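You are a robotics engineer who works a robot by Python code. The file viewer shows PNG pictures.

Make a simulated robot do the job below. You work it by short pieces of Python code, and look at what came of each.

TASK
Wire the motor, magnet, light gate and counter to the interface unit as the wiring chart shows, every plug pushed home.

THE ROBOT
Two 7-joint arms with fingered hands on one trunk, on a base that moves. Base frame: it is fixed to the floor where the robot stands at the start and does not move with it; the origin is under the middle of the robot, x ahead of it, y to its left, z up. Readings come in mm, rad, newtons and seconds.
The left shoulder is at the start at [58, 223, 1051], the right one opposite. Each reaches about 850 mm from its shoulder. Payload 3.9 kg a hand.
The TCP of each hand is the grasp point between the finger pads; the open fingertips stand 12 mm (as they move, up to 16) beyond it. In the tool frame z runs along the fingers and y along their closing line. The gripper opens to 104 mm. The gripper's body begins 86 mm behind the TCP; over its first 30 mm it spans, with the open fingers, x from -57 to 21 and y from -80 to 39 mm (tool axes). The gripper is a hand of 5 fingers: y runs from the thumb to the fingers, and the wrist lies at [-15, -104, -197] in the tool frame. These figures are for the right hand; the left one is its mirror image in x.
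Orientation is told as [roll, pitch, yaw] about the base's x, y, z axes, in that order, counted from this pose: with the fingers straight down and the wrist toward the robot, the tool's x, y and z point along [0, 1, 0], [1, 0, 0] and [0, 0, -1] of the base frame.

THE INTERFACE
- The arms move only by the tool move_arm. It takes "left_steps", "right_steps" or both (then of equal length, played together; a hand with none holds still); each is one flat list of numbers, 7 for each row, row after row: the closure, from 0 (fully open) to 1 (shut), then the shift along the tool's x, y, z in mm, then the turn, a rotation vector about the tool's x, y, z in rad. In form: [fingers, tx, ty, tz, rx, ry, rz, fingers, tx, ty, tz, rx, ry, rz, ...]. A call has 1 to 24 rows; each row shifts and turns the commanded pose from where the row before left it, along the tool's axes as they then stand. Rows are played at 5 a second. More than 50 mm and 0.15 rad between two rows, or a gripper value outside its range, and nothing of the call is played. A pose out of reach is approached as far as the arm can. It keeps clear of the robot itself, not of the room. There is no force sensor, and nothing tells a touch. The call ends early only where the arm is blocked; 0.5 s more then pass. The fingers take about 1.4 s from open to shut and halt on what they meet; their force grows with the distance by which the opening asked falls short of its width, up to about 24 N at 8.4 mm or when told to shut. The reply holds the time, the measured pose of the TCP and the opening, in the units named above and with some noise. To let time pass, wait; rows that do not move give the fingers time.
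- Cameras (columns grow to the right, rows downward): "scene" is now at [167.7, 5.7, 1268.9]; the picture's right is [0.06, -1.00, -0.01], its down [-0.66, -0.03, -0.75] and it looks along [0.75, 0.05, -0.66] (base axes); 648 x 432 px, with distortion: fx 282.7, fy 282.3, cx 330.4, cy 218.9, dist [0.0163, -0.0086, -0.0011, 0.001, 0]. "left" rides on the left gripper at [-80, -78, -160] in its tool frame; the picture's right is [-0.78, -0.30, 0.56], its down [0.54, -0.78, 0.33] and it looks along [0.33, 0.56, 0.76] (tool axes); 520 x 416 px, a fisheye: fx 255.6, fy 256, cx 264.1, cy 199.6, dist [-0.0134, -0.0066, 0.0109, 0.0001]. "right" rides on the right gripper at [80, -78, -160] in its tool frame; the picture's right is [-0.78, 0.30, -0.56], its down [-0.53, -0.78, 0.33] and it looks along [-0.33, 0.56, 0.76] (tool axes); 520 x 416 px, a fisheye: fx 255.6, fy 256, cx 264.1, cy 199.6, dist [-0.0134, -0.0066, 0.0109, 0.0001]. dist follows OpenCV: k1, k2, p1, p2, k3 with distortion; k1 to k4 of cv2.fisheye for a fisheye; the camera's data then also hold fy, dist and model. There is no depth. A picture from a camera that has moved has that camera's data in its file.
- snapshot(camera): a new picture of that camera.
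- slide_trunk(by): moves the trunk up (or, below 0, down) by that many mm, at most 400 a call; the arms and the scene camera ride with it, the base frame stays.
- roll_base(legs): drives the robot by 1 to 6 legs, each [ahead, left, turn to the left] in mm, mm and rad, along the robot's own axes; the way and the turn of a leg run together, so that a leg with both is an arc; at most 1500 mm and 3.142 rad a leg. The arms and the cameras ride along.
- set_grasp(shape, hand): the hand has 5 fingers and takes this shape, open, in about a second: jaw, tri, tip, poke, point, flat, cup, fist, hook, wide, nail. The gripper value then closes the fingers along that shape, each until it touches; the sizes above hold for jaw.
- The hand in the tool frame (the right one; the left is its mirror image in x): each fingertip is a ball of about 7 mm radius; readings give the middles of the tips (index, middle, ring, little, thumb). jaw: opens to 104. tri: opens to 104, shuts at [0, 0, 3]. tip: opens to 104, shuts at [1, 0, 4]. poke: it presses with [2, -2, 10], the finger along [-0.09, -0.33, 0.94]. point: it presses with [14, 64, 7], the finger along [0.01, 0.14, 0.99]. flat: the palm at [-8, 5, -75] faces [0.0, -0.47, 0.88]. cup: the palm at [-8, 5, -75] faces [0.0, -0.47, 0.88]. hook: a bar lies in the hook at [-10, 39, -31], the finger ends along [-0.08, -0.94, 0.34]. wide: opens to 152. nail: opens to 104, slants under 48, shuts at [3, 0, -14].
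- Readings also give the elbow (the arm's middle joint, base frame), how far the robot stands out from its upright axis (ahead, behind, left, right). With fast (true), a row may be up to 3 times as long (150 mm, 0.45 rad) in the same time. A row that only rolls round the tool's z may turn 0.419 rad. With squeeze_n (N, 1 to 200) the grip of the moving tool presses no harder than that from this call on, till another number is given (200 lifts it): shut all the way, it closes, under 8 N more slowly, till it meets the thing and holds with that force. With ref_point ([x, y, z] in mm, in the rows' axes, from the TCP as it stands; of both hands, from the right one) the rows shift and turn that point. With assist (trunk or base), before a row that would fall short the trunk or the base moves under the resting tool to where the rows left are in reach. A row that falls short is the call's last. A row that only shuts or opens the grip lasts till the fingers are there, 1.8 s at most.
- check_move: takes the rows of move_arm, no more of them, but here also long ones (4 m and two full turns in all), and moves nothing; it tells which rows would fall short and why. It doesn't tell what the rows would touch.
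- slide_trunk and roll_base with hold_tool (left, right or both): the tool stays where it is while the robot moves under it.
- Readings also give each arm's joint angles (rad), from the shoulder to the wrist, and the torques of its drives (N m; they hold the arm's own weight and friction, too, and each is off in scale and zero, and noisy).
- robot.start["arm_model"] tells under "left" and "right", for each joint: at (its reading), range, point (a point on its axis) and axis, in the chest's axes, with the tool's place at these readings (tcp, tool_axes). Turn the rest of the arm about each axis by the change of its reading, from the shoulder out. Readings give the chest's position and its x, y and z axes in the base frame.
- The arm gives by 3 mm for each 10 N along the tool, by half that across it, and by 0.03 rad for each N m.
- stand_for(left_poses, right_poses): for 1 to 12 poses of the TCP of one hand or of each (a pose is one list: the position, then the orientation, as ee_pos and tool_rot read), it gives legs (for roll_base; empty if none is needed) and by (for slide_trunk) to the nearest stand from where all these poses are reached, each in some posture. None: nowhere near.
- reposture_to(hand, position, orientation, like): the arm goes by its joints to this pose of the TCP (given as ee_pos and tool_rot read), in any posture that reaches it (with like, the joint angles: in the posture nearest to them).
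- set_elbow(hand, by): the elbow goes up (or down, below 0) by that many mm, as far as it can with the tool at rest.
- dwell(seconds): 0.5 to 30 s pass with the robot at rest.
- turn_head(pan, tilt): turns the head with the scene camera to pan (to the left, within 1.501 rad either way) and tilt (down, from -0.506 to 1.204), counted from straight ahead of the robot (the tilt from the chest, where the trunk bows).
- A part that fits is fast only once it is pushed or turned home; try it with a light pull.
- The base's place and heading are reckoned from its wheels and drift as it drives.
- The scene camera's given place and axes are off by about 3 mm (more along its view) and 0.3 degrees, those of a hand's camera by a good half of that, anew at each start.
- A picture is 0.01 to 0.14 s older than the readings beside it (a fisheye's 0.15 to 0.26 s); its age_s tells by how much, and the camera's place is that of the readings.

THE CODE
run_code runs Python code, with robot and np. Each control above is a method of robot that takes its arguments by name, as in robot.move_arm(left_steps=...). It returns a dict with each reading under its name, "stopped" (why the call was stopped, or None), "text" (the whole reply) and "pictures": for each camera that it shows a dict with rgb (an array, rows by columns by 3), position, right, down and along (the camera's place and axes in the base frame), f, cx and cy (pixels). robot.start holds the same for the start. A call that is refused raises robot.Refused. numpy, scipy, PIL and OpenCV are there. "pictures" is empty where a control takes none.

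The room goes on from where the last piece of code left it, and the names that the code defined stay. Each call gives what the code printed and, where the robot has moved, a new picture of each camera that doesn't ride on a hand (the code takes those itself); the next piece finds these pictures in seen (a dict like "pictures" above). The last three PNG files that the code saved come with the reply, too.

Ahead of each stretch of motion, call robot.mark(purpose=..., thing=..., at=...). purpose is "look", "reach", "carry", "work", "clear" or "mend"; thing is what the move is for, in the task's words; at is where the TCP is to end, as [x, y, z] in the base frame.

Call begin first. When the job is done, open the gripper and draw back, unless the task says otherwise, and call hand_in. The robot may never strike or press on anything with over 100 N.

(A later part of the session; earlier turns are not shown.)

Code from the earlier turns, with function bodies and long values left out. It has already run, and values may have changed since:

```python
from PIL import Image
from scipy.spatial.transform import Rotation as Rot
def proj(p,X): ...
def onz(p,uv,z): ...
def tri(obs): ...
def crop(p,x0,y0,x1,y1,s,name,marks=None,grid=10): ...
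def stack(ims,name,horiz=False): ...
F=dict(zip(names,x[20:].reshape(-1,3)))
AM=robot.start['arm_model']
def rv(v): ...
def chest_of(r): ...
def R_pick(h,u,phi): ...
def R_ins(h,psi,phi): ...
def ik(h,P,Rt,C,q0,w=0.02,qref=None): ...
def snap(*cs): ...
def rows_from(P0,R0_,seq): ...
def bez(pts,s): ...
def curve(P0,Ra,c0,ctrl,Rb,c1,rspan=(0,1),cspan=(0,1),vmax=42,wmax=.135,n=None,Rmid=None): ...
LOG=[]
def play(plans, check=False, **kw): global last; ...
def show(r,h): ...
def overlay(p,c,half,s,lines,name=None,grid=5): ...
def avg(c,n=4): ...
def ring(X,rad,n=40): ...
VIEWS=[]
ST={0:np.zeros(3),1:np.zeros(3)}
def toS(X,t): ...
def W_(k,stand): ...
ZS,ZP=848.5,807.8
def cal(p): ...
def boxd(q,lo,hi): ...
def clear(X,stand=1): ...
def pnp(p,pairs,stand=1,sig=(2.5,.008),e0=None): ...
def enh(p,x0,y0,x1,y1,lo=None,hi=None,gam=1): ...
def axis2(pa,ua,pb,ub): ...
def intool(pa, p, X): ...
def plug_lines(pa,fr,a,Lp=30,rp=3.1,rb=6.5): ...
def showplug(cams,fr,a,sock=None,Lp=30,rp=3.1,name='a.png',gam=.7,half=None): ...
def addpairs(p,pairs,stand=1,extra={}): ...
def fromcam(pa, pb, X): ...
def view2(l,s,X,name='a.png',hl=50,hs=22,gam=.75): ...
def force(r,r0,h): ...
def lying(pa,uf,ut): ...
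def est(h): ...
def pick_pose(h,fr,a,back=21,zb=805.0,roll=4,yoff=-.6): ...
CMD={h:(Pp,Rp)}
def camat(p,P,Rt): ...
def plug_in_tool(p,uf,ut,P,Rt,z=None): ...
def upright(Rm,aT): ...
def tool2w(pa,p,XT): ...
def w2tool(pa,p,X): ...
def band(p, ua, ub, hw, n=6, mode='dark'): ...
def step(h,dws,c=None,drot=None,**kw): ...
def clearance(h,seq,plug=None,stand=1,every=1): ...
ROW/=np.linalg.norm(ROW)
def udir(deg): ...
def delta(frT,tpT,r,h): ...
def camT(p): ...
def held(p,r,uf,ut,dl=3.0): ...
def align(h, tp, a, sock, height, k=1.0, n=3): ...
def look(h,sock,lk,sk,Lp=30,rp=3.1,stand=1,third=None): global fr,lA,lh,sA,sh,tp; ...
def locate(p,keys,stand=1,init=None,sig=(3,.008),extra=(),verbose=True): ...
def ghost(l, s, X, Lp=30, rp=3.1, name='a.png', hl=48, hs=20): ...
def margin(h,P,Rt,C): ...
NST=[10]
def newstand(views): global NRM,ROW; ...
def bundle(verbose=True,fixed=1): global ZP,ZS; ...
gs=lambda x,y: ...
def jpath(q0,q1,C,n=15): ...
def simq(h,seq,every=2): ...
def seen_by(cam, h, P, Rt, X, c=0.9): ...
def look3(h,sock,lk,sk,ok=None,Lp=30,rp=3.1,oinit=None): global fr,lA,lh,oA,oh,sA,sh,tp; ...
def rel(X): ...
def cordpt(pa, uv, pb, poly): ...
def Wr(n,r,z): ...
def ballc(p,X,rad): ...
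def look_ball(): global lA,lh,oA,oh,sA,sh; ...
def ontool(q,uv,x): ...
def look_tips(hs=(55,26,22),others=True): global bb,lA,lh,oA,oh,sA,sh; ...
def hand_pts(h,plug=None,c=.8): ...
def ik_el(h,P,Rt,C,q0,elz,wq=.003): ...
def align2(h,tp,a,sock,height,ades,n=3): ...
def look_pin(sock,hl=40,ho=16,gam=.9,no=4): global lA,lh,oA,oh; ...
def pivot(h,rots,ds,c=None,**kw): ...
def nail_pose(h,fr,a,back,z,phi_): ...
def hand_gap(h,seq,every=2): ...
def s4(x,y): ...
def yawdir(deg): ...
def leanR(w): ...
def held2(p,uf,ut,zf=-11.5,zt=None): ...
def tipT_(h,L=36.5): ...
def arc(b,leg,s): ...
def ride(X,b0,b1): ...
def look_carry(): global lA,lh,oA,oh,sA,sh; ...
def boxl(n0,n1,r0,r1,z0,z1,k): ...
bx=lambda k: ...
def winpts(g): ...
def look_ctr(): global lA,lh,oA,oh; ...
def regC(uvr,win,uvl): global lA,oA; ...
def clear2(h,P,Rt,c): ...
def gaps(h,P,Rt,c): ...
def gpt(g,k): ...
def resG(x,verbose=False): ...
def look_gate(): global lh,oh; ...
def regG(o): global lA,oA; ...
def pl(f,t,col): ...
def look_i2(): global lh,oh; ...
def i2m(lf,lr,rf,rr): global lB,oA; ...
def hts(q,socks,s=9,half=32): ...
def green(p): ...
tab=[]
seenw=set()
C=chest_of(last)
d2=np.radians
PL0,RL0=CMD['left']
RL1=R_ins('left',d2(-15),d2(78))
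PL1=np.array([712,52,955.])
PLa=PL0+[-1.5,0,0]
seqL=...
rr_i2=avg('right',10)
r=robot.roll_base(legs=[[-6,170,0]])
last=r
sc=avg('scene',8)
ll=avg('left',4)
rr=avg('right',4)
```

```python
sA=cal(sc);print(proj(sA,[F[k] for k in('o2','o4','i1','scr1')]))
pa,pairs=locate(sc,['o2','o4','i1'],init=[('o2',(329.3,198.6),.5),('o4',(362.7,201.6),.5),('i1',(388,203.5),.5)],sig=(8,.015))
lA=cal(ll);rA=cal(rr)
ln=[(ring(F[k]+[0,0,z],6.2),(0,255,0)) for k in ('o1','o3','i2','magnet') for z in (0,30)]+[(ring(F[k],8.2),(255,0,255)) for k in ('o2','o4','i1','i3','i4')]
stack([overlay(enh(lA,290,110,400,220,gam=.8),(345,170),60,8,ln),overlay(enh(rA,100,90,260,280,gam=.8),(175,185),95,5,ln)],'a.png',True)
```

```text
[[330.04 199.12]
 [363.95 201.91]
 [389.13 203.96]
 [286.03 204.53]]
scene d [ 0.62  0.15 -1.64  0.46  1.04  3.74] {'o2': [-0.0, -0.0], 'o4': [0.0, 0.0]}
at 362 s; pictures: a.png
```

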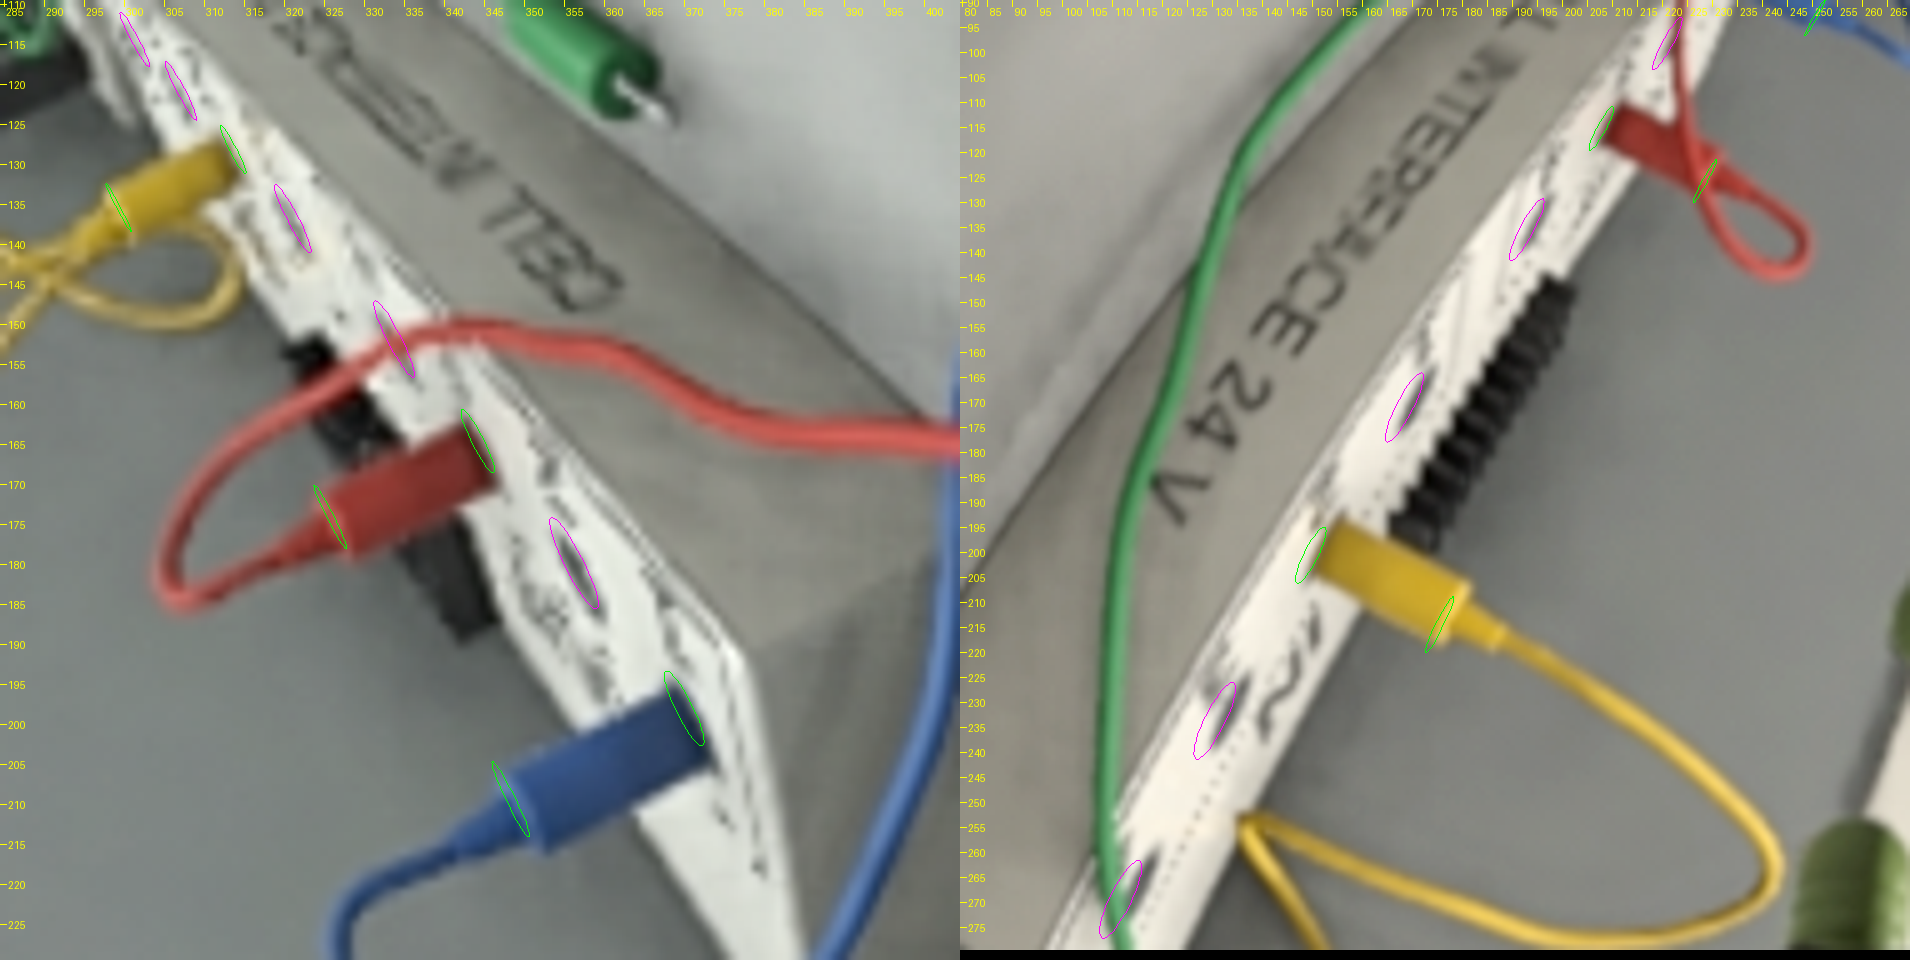

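```python
def darkc(p,pa,X,g):
    # centroid of the dark ring near guess g, inside the projected ring shape
    import cv2
    im=p['rgb'].astype(float).mean(2);S=8
    big=cv2.resize(im,None,fx=S,fy=S,interpolation=cv2.INTER_CUBIC)
    poly=proj(pa,ring(X,8.2))-proj(pa,X)[0];best=None
    for dx in np.arange(-1.5,1.6,.125):
        for dy in np.arange(-1.5,1.6,.125):
            c=np.array(g)+[dx,dy];pts=np.concatenate([c+poly*s for s in (.25,.55,.8)])
            v=cv2.remap(big.astype(np.float32),((pts[:,0]+.5)*S-.5).astype(np.float32)[None],((pts[:,1]+.5)*S-.5).astype(np.float32)[None],cv2.INTER_LINEAR).mean()
            if best is None or v<best[0]: best=(v,c)
    return best[1]
pr=[(k,darkc(rr,rA,F[k],g),.35) for k,g in [('o4',(194.5,135.3)),('i1',(169.5,170.3)),('i3',(132.8,232))]];print(pr)
pl_=[(k,darkc(ll,lA,F[k],g),.4) for k,g in [('o2',(356.3,181)),('i1',(321,137.5))]];print(pl_)
ps_=[(k,darkc(sc,sA,F[k],g),.2) for k,g in [('o2',(329.3,198.6)),('o4',(362.7,201.6)),('i1',(388,203.5))]];print(ps_,pairs)
Fold={k:v.copy() for k,v in F.items()}
old=NST[0];NST[0]+=1
for v in VIEWS:
    if v['stand']==1: v['stand']=old
ST[old]=np.zeros(3)
addpairs(sc,pairs+[ps_[2]]);addpairs(rr,pr);addpairs(ll,pl_)
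bundle(verbose=False)
ROW=F['motor']-F['counter'];ROW[2]=0;ROW/=np.linalg.norm(ROW);NRM=np.array([ROW[1],-ROW[0],0])
print(ST[old]*[1,1,1000],ZS,ZP,{k:(F[k]-Fold[k]).round(1).tolist() for k in('o1','o4','i2','i4')},F['i4'])
for v in VIEWS[-3:]: print(v['p']['cam'],v['d']*[1,1,1,1e3,1e3,1e3])
stack([crop(enh(sc,325,220,365,245,gam=1),325,220,365,245,16,None,grid=5),crop(enh(ll,340,100,380,132),340,100,380,132,15,None,grid=5),crop(enh(rr,168,48,208,85),168,48,208,85,15,None,grid=5)],'a.png',True)
```

```text
[('o4', array([195.  , 134.05]), 0.35), ('i1', array([170.88, 169.55]), 0.35), ('i3', array([133.68, 231.75]), 0.35)]
[('o2', array([356.93, 181.5 ]), 0.4), ('i1', array([321.5, 138.5]), 0.4)]
[('o2', array([329.55, 199.1 ]), 0.2), ('o4', array([363.2 , 201.85]), 0.2), ('i1', array([388.38, 203.88]), 0.2)] [('o2', array([329.42, 199.25]), 0.15), ('o4', array([363.23, 201.88]), 0.15)]
cost 47.08416080530809
[-0.55 -2.06 -6.1 ] 847.7081947105972 807.1167722606555 {'o1': [-0.8, 2.3, 0.5], 'o4': [-0.1, 2.3, 0.5], 'i2': [0.4, 2.4, 0.5], 'i4': [0.9, 2.4, 0.5]} [ 814.41 -131.22  847.74]
scene [-0.14 -0.13 -0.02  0.19 -0.2  -0.03]
right [-0.46  0.3  -0.23 -0.61 -0.38  0.26]
left [-0.09 -0.48 -0.03  0.87  0.01 -0.08]
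at 362 s; pictures: a.png
```

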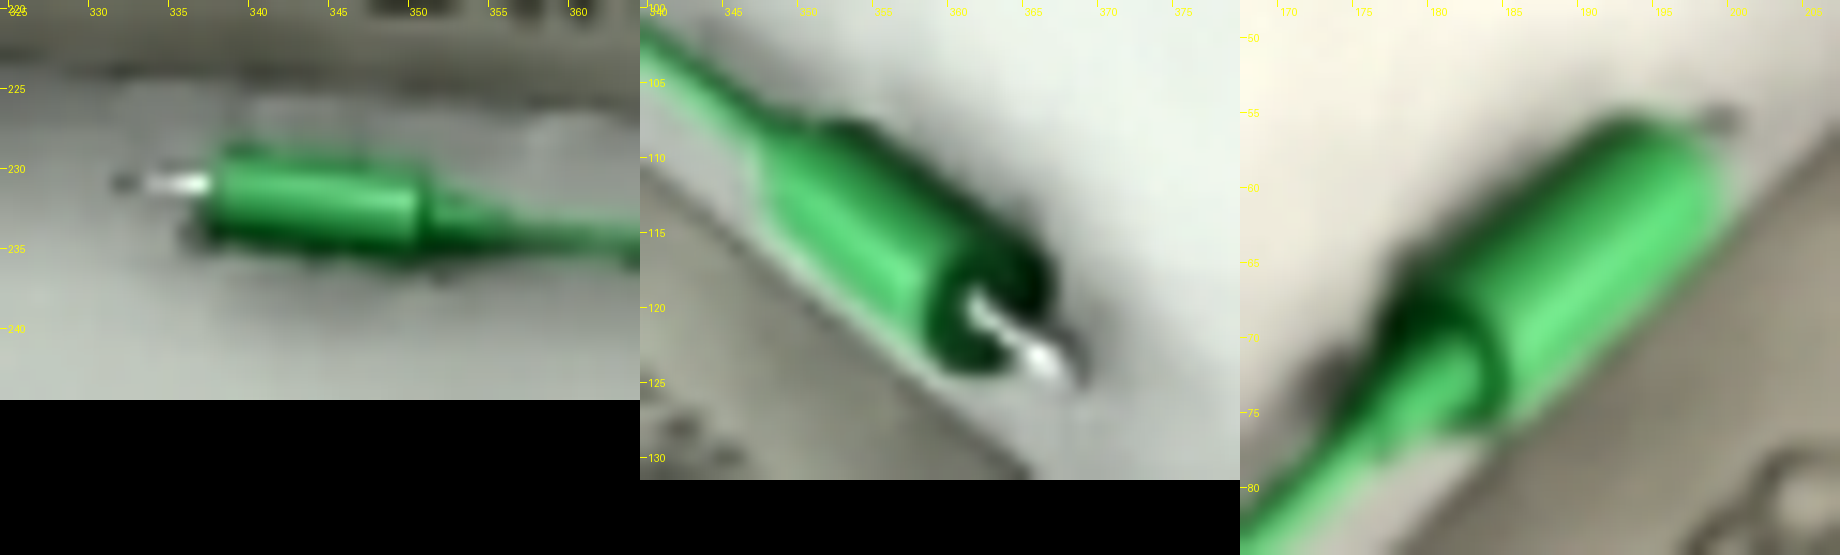

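```python
sA,lA,rA=cal(sc),cal(ll),cal(rr)
gf,e1=tri([(sA,(337.5,231.7)),(lA,(362.6,119.2)),(rA,(194.8,60.3))]);gr,e2=tri([(sA,(351,232.8)),(lA,(351.5,111.5)),(rA,(181,71.5))])
print(rel(gf),e1,rel(gr),e2,np.linalg.norm(gf-gr))
polyLr=[(322,177),(312,183),(307,184),(304.5,180),(306,172),(313,165),(325,158),(335,151.5),(343,150.5),(361,154),(375,162),(385,164),(405,165),(430,169),(448,180)]
RED=[]
for uv in [(351,178),(356.5,184),(355,193),(350,199.5),(346,204),(338,210),(328,214),(316,217.5),(303,219.5),(294,223)]:
    X,e=cordpt(sA,uv,lA,polyLr);RED.append(X);print(uv,rel(X),round(e,1))
# front edges of the box
print('top front',rel(onz(sA,(350,210.3),ZS)),'bottom front',rel(onz(sA,(345,225),800.6)))
```

```text
[-61.84  49.67 806.87] [array([0.4, 0.1]), array([0. , 0.9]), array([ 0.2, -0.8])] [-62.6   19.81 807.36] [array([0.1, 0.4]), array([0.1, 0.4]), array([0.5, 0.1])] 29.872220207028718
(351, 178) [  5.64  29.22 907.12] 0.0
(356.5, 184) [ -4.89  16.14 900.07] 0.1
(355, 193) [-12.18  18.17 881.21] 0.1
(350, 199.5) [-19.98  27.97 868.43] 0.2
(346, 204) [-26.89  35.86 860.57] 0.1
(338, 210) [-36.84  52.26 849.99] 0.1
(328, 214) [-19.44  79.02 818.98] 0.0
(316, 217.5) [-29.22 105.97 813.72] 0.1
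(303, 219.5) [-53.45 129.81 827.42] 0.0
(294, 223) [-62.86 148.81 823.16] 0.1
top front [-32.05  26.35 847.71] bottom front [-32.1   37.56 800.6 ]
at 362 s; pictures: none, as the robot has not moved
```

```python
h='right'
for hh in ('left','right'): CMD[hh]=est(hh)
print(CMD['right'][0],CMD['left'][0])
P0,Ra=CMD[h]
Rk=R_pick(h,rv([0,0,d2(7)])@ROW,d2(85))@rv([d2(3),0,0]);tI=np.array([.5,58.5,3.7])
Ph=Wr(-52,34,836)-Rk@tI
seq=curve(P0,Ra,.74,[P0+[-50,30,10],Ph+[-15,-20,70],Ph],Rk,0.,rspan=(0,.8),cspan=(.15,.8))
print(len(seq),Ph);print(play({h:(P0,Ra,seq)},check=True));print(hand_gap(h,seq));simq(h,seq,3)
def tipsw(P,Rt,c):
    y=58.5-51.5*c;z=np.interp(y,[27,35.4,58.5],[-14,-7,3.7]);return P+Rt@[.5,y,z],P+Rt@[.5,-y,z]
for i,(P,Rt,c) in enumerate(seq):
    I,T=tipsw(P,Rt,c);print(i,round(c,2),rel(I).round(0),rel(T).round(0),'red',round(min(np.linalg.norm(I-X) for X in RED[:6])),'cam',rel(P+Rt@[80,-82,-172]).round(0))
```

```text
[746.58 -70.77 950.04] [703.33 224.3  955.69]
18 [692.94  60.39 842.69]
every row is in reach
right fingertips at the last pose, as now bent (base frame): [[714.0, 65.0, 855.0], [694.0, 48.0, 889.0], [694.0, 30.0, 897.0], [696.0, 17.0, 902.0], [673.0, 57.0, 859.0]]
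[184, 169, 154, 143, 132, 124, 116, 97, 69]
0 [ 2.09  0.61 -2.15  2.05 -0.15 -0.73  0.66] 0.0 [ 471. -428. 1143.]
3 [ 2.13  0.49 -2.07  2.08  0.23 -0.94  0.78] 0.0 [ 484. -394. 1162.]
6 [ 2.12  0.38 -1.95  2.02  0.56 -1.09  0.93] 0.0 [ 497. -360. 1166.]
9 [ 2.07  0.3  -1.84  1.89  0.82 -1.18  1.08] 0.0 [ 509. -332. 1156.]
12 [ 1.99  0.23 -1.75  1.74  1.02 -1.22  1.22] 0.0 [ 519. -311. 1134.]
15 [ 1.89  0.19 -1.69  1.59  1.16 -1.22  1.36] 0.0 [ 527. -297. 1103.]
17 [ 1.83  0.14 -1.73  1.53  1.1  -1.18  1.38] 0.0 [ 532. -279. 1083.]
0 0.74 [-79. -84. 954.] [ -83. -125.  953.] red 136 cam [-261. -169.  913.]
1 0.74 [-84. -78. 957.] [ -91. -118.  954.] red 136 cam [-274. -146.  925.]
2 0.74 [-88. -71. 959.] [ -99. -110.  954.] red 135 cam [-285. -123.  938.]
3 0.71 [-91. -63. 960.] [-106. -104.  953.] red 132 cam [-293. -100.  951.]
4 0.65 [-93. -53. 961.] [-114.  -98.  951.] red 127 cam [-298.  -77.  964.]
5 0.59 [-92. -44. 960.] [-121.  -91.  947.] red 122 cam [-300.  -56.  978.]
6 0.53 [-90. -35. 956.] [-126.  -84.  942.] red 114 cam [-300.  -35.  991.]
7 0.47 [-87. -27. 952.] [-132.  -76.  935.] red 106 cam [-297.  -16. 1004.]
8 0.41 [-84. -20. 946.] [-138.  -68.  929.] red 99 cam [-291.    2. 1016.]
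9 0.35 [-81. -12. 940.] [-145.  -59.  922.] red 90 cam [-283.   18. 1027.]
10 0.29 [-77.  -6. 932.] [-151.  -50.  915.] red 82 cam [-272.   31. 1038.]
11 0.23 [-73.  -0. 923.] [-157.  -40.  908.] red 74 cam [-260.   43. 1047.]
12 0.17 [-69.   5. 913.] [-162.  -29.  901.] red 67 cam [-245.   52. 1054.]
13 0.11 [-65.   9. 901.] [-167.  -19.  894.] red 57 cam [-229.   58. 1059.]
14 0.05 [-61.  13. 888.] [-171.   -8.  887.] red 48 cam [-212.   62. 1063.]
15 0.0 [-58.  18. 871.] [-174.    3.  877.] red 37 cam [-196.   65. 1060.]
16 0.0 [-54.  30. 847.] [-170.   16.  853.] red 28 cam [-192.   77. 1036.]
17 0.0 [-52.  34. 836.] [-168.   19.  842.] red 28 cam [-190.   81. 1025.]
at 362 s; pictures: scene
```

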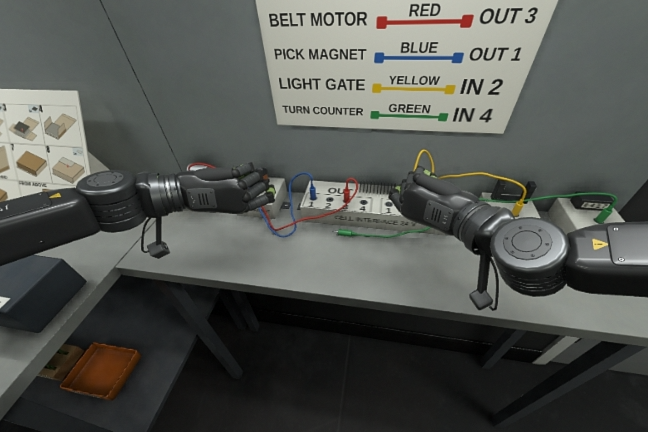

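```python
robot.mark(purpose='reach',thing='last green plug',at=[float(x) for x in Ph])
r=play({h:(P0,Ra,seq)});CMD[h]=(Ph,Rk);show(r,h);r_free=r
snap(h);rr=avg('right',4);ll=avg('left',5);sc=avg('scene',4);rA,lA,sA=cal(rr),cal(ll),cal(sc)
Pe,Re=est(h);I=Pe+Re@np.array(r['right_fingertips'][0]);print('index',rel(I),'thumb',rel(Pe+Re@np.array(r['right_fingertips'][4])))
ga=(gf-gr)/np.linalg.norm(gf-gr)
def ball(p,X,rad):
    t=np.linspace(0,2*np.pi,30);d=X-p['position'];d/=np.linalg.norm(d);u=np.cross(d,[0,0,1.]);u/=np.linalg.norm(u);v=np.cross(d,u);return X+rad*(np.outer(np.cos(t),u)+np.outer(np.sin(t),v))
def rakeview(I):
    ims=[]
    for q,hf in ((rA,50),(lA,30)):
        c=proj(q,(I+gr+ga*14)/2)[0];c=np.clip(c,hf,[520-hf,416-hf])
        edge=[(np.array([Wr(-34,x,z) for x in np.linspace(-40,100,15)]),(0,255,255)) for z in (800.7,ZS)]
        ims.append(overlay(enh(q,int(c[0])-hf,int(c[1])-hf,int(c[0])+hf,int(c[1])+hf,gam=.8),c,hf,900//(2*hf),plug_lines(q,gf,ga,14,2)+[(ball(q,I,7.3),(255,255,0))]+edge))
    stack(ims,'a.png',True)
rakeview(I)
```

```text
t 366.0 right pos [692.7, 60.6, 843.6] rot [0.092, 0.049, 0.189] w 103.8 tips [0.1, 57.8, 1.8] [0.1, -58.7, 1.4] 
 q [1.831, 0.141, -1.721, 1.543, 1.101, -1.183, 1.391] tau [16.77, 0.85, 6.55, -0.61, -0.69, 0.09, 0.08] el [530.2, -284.2, 1082.4] chest [166.0, -33.4, 1060.1]
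index [-53.13  33.93 839.01] thumb [-168.52   19.06  845.15]
at 366 s; pictures: scene, a.png
```

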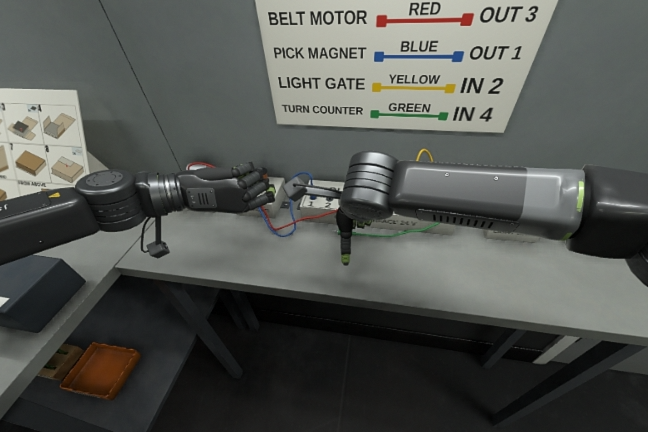

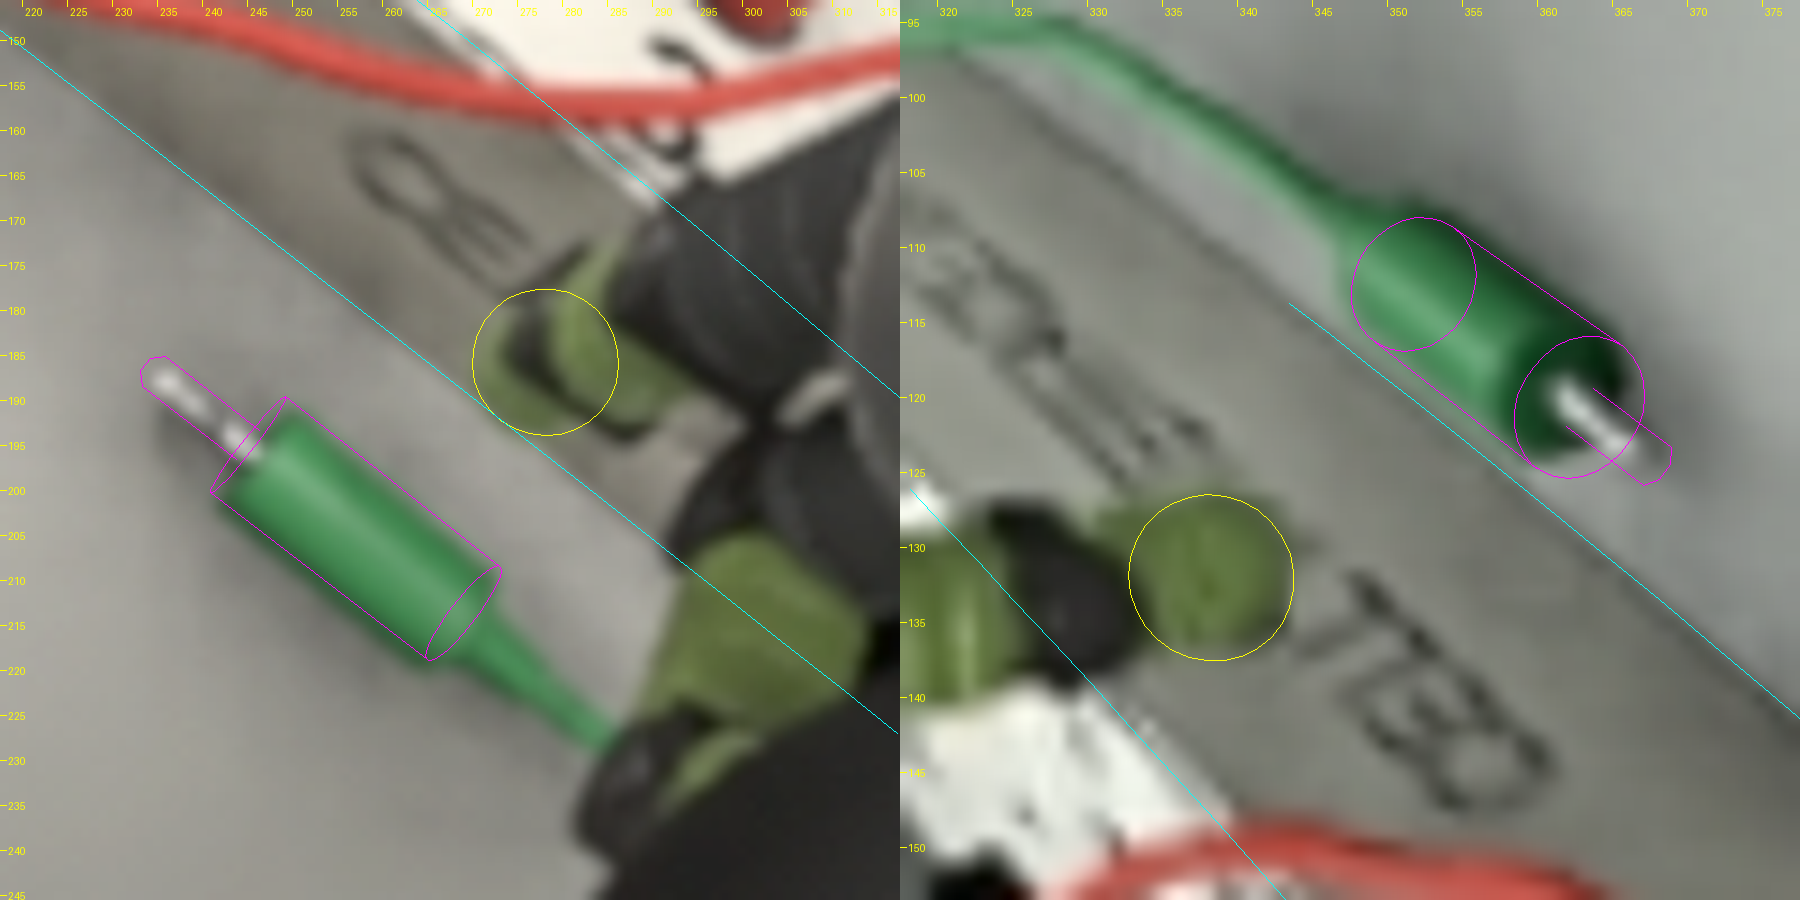

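```python
I0=rel(I)
way=[(-48,34,826),(-46,34,816),(-45.8,34,810),(-47.5,34,808.8),(-56,33.6,808.8),(-68,33,808.8),(-80,32.3,808.8),(-88,32,808.8),(-90.5,32,808.8)]
W=[I]+[Wr(*w) for w in way]
robot.mark(purpose='work',thing='last green plug, drawn away from the interface',at=[float(x) for x in CMD[h][0]+W[-1]-I])
r=step(h,np.diff(W,axis=0))
snap(h);rr=avg('right',4);ll=avg('left',5);sc=avg('scene',4);rA,lA,sA=cal(rr),cal(ll),cal(sc)
Pe,Re=est(h);I=Pe+Re@np.array(r['right_fingertips'][0]);print('index',rel(I))
stack([crop(enh(rr,230,150,330,250,gam=.8),230,150,330,250,9,None,grid=5),crop(enh(ll,320,60,390,130,gam=.8),320,60,390,130,13,None,grid=5)],'a.png',True)
```

```text
moved [-37.5  -4.7 -31.6] asked [-37.18  -4.2  -30.21] lag [-0.56 -0.29 -0.48] F [-0.38 -0.52 -0.66]
t 368.1 right pos [655.2, 55.9, 812.0] rot [0.092, 0.049, 0.189] w 103.9 tips [0.1, 57.8, 1.8] [0.1, -58.7, 1.4] 
 q [1.782, 0.168, -1.759, 1.688, 0.998, -1.21, 1.532] tau [16.33, 0.4, 6.26, -0.64, -0.55, -0.06, 0.09] el [533.3, -292.2, 1069.6] chest [165.5, -33.3, 1061.5]
index [-90.57  30.91 807.11]
at 368 s; pictures: scene, a.png
```

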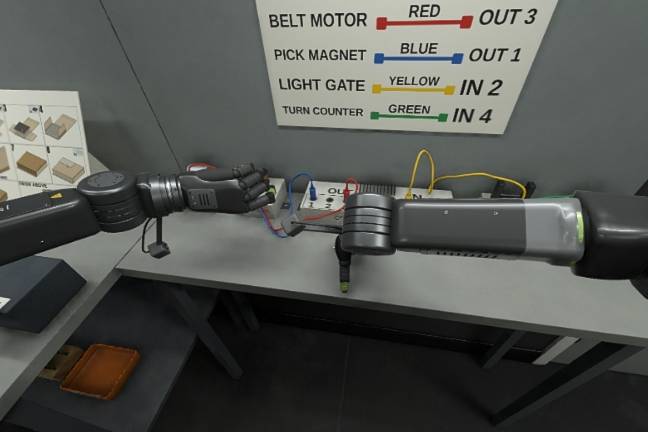

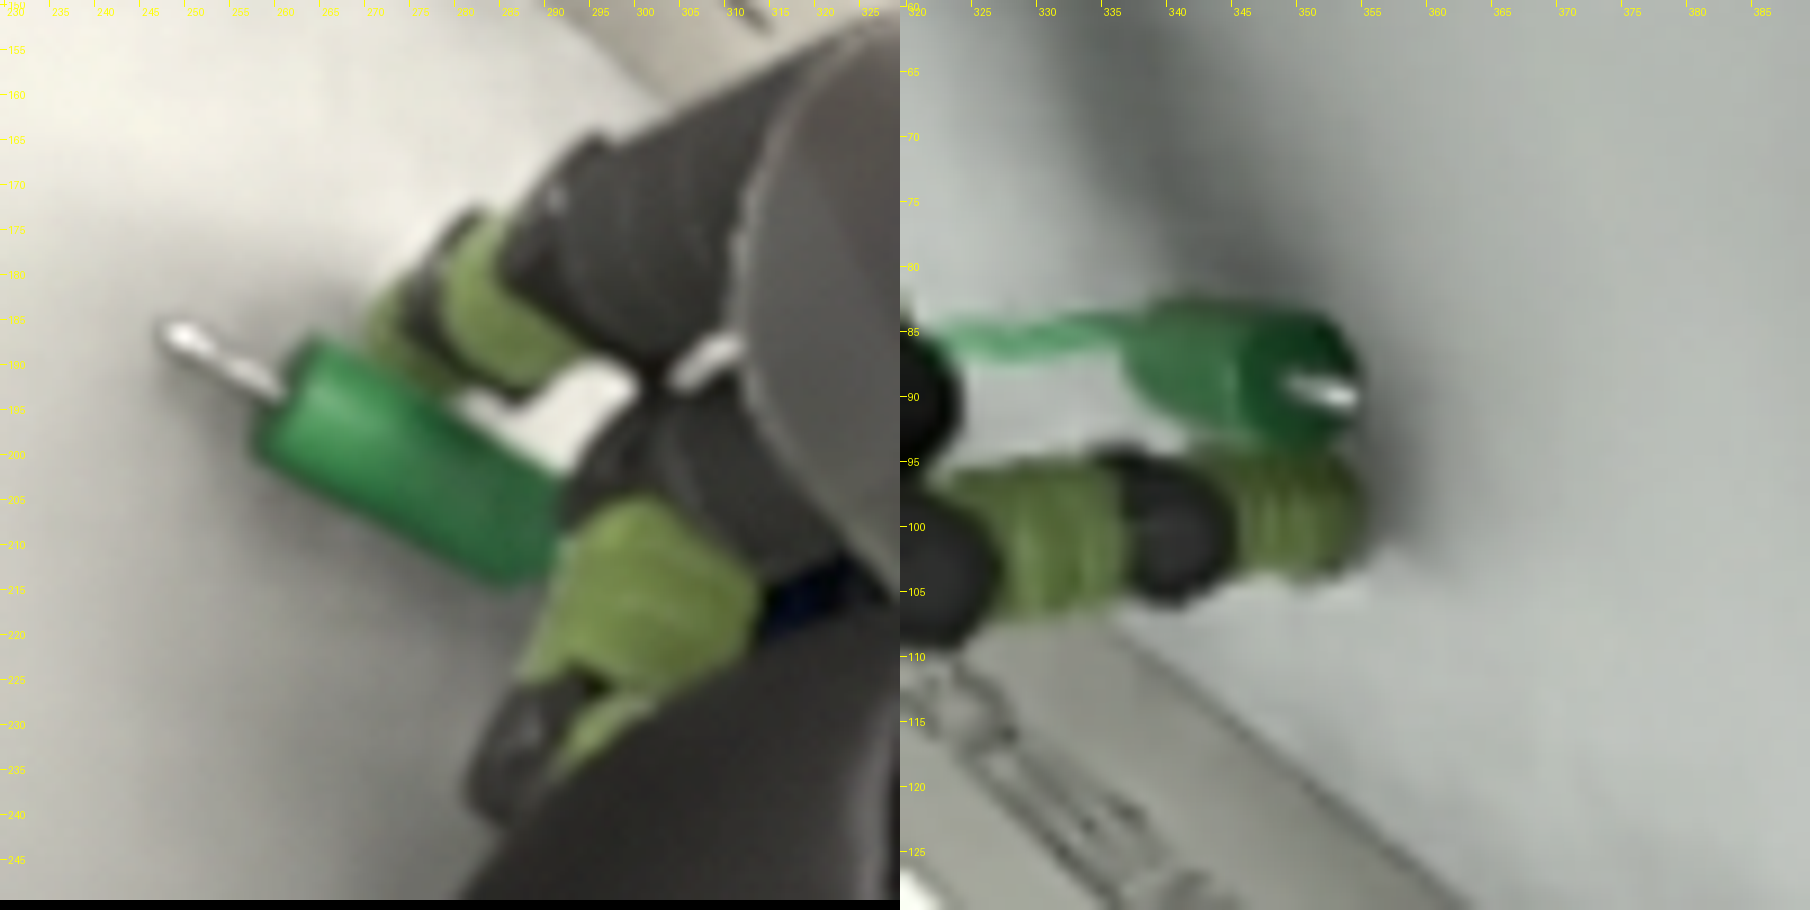

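```python
gf,ga,L_=lying(rA,(261.3,193.7),(247.5,185.5));print(rel(gf),ga,L_,np.degrees(np.arctan2(-ga@NRM,ga@ROW)))
print(rel(tri([(rA,(261.3,193.7)),(lA,(350,88.7))])[0]),rel(tri([(rA,(247.5,185.5)),(lA,(355,90.3))])[0]))
g2=onz(rA,(287.5,208),ZP);a2=(gf-g2)/np.linalg.norm(gf-g2);print(np.linalg.norm(gf-g2),np.degrees(np.arctan2(-a2@NRM,a2@ROW)))
ga=(ga+2*a2)/np.linalg.norm(ga+2*a2)
Pg,Rg=nail_pose(h,gf,ga,21,806.5,d2(85));print(Pg,rel(Pg))
clearance(h,[(Pg,Rg,.76)]);clear2(h,Pg,Rg,.76);print(gaps(h,Pg+[0,0,20],Rg,.76))
P0,Ra=CMD[h];Pt=Pg+[0,0,14]
seq=[]
for s,c,dz in [(.06,.06,3),(.22,.22,7),(.42,.4,8),(.62,.55,7),(.82,.68,4),(.96,.75,1),(1,.76,0)]:
    Rt=Ra@rv(s*Rot.from_matrix(Ra.T@Rg).as_rotvec());seq.append((P0+(Pt-P0)*s+[0,0,dz],Rt,c))
for P,Rt,c in seq:
    I_,T_=tipsw(P,Rt,c);d=I_-gf;dp=d-(d@ga)*ga;print(round(c,2),rel(I_).round(1),rel(T_).round(1),'to axis',np.linalg.norm(dp).round(1))
print(play({h:(P0,Ra,seq)},check=True))
```

```text
[-108.44   39.54  807.12] [-0.2   0.98  0.  ] 13.80082977698402 8.271293830130347
[-105.5    39.33  805.74] [-107.25   53.15  805.55]
27.249512313348603 10.727927748901942
[698.78  52.52 791.63] [-104.3    17.62  791.63]
0 [699.  53. 792.] 0.76 [(-4.2, 'ipT', 'table'), (-2.7, 'tipI', 'table'), (-2.0, 'tipT', 'table')]
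[(11.1, 'pipI', 'iface'), (19.5, 'pipM', 'iface'), (20.5, 'pipR', 'iface'), (23.3, 'pipL', 'iface')]
[(67, 'cam', 'pipI'), (78, 'cam', 'pipM'), (80, 'cam', 'mcpI')]
0.06 [-89.8  31.3 810.1] [-199.5   17.   815.6] to axis 17.2
0.22 [-90.9  29.3 817.6] [-184.3   16.4  821.5] to axis 18.7
0.4 [-91.4  26.8 822.3] [-166.4   15.8  824.6] to axis 21.0
0.55 [-90.4  24.2 826. ] [-150.    14.9  827.2] to axis 24.2
0.68 [-88.6  21.9 824.6] [-134.9   14.2  825.1] to axis 24.1
0.75 [-86.3  20.5 820.9] [-125.4   13.8  820.9] to axis 23.1
0.76 [-85.1  20.2 819.6] [-123.3   13.6  819.6] to axis 23.3
every row is in reach
right fingertips at the last pose, as now bent (base frame): [[755.0, 66.0, 804.0], [698.0, 40.0, 852.0], [698.0, 21.0, 859.0], [700.0, 9.0, 864.0], [641.0, 39.0, 804.0]]
at 368 s; pictures: scene
```

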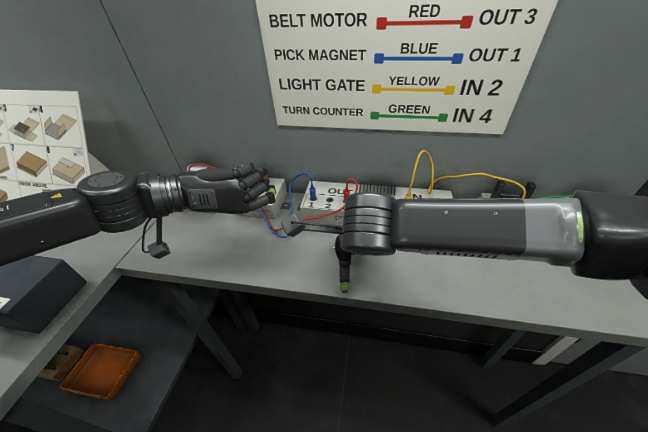

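```python
robot.mark(purpose='reach',thing='last green plug',at=[float(x) for x in Pg])
r=play({h:(P0,Ra,seq)});CMD[h]=(Pt,Rg);show(r,h);r_free=r
snap(h);rr=avg('right',5);ll=avg('left',5);rA,lA=cal(rr),cal(ll)
Pe,Re=est(h);tipsT=np.array(r['right_fingertips'])[[0,4]];print([rel(tool2w(rA,rr,t)) for t in tipsT])
ims=[]
for q,hf in ((rA,45),(lA,30)):
    c=proj(q,gf-ga*12+[0,0,5])[0]
    ims.append(overlay(enh(q,int(c[0])-hf,int(c[1])-hf,int(c[0])+hf,int(c[1])+hf,gam=.8),c,hf,900//(2*hf),plug_lines(q,gf,ga,14,2)+[(ball(q,tool2w(rA,rr,t),7.3),(255,255,0)) for t in tipsT]))
stack(ims,'a.png',True)
```

```text
t 370.0 right pos [697.7, 52.4, 807.9] rot [0.09, 0.001, 0.232] w 30.3 tips [2.7, 20.2, -13.8] [1.0, -24.0, -14.5] 
 q [1.777, 0.171, -1.778, 1.571, 0.981, -1.1, 1.415] tau [17.52, 0.14, 6.35, -0.55, -0.67, 0.0, 0.12] el [531.1, -295.3, 1061.6] chest [166.2, -33.8, 1060.3]
[array([-86.1 ,  21.61, 820.37]), array([-129.36,   12.4 ,  821.09])]
at 370 s; pictures: scene, a.png
```

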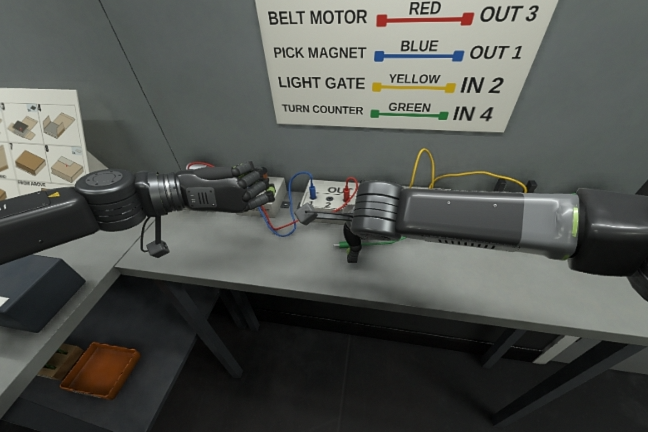

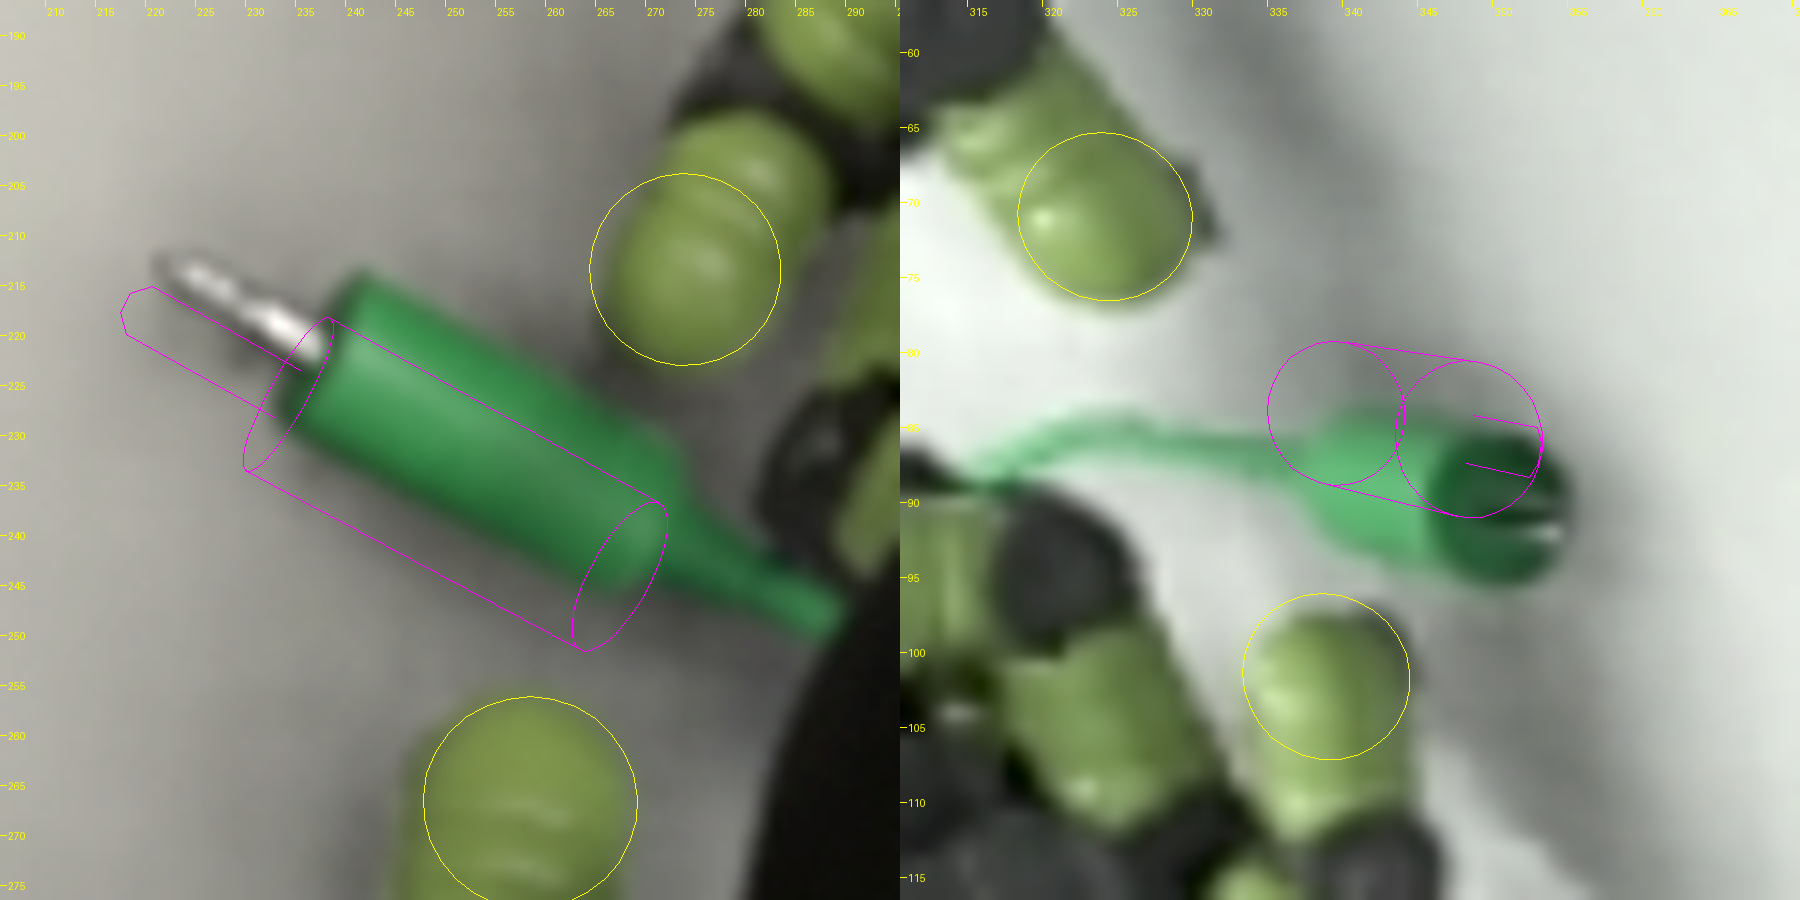

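```python
gf,ga,L_=lying(rA,(237.3,221.5),(220.8,212.3));print(rel(gf),L_)
g2=onz(rA,(269.5,238.8),ZP);a2=(gf-g2)/np.linalg.norm(gf-g2);print(np.linalg.norm(gf-g2),np.degrees(np.arctan2(-a2@NRM,a2@ROW)),np.degrees(np.arctan2(-ga@NRM,ga@ROW)))
gt,e_=tri([(rA,(237.3,221.5)),(lA,(350.6,90.5))]);print(rel(gt),e_)
ga=(ga+2*a2)/np.linalg.norm(ga+2*a2)
gf=onz(rA,(237.3,221.5),806.7)
Pg,Rg=nail_pose(h,gf,ga,21,806.3,d2(85));off=CMD[h][0]-tool2w(rA,rr,np.zeros(3));print(Pg,off,Pg+off-CMD[h][0])
clear2(h,Pg,Rg,.76)
```

```text
[-103.89   39.51  807.12] 14.372230519164896
29.435772343766 10.882177839872604 10.49221497260502
[-102.43   39.48  806.18] [array([ 0.5, -1. ]), array([-0. , -0.7])]
[703.87  52.79 791.43] [ 1.46  0.96 -0.83] [  6.55   1.23 -15.03]
[(6.2, 'pipI', 'iface'), (14.3, 'pipM', 'iface'), (15.0, 'pipR', 'iface'), (17.6, 'pipL', 'iface')]
at 370 s; pictures: none, as the robot has not moved
```

```python
P0,Ra=CMD[h];Pf=Pg+off;d=Pf-P0
seq=[(P0+d*[.6,.6,.25],Rg,.76),(P0+d*[.95,.95,.6],Rg,.76),(P0+d*[1,1,.88],Rg,.76),(Pf,Rg,.76),(Pf,Rg,1),(Pf,Rg,1)]
r=play({h:(P0,Ra,seq)},squeeze_n=6);CMD[h]=(Pf,Rg);show(r,h);print(force(r,r_free,h)[0])
snap(h);rr=avg('right',4);ll=avg('left',4)
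stack([crop(enh(rr,205,185,305,285,gam=.8),205,185,305,285,9,None,grid=5),crop(enh(ll,320,60,390,130,gam=.8),320,60,390,130,13,None,grid=5)],'a.png',True)
```

```text
t 371.9 right pos [706.0, 55.6, 793.9] rot [0.089, -0.002, 0.24] w 10.3 tips [3.1, 11.0, -12.8] [1.8, -14.7, -15.0] 
 q [1.747, 0.162, -1.787, 1.534, 0.958, -1.065, 1.395] tau [15.19, -0.29, 4.83, -0.24, -0.27, -0.07, 0.06] el [531.7, -292.8, 1052.9] chest [165.8, -33.9, 1060.3]
[-0.2   0.65 -4.47]
at 372 s; pictures: scene, a.png
```

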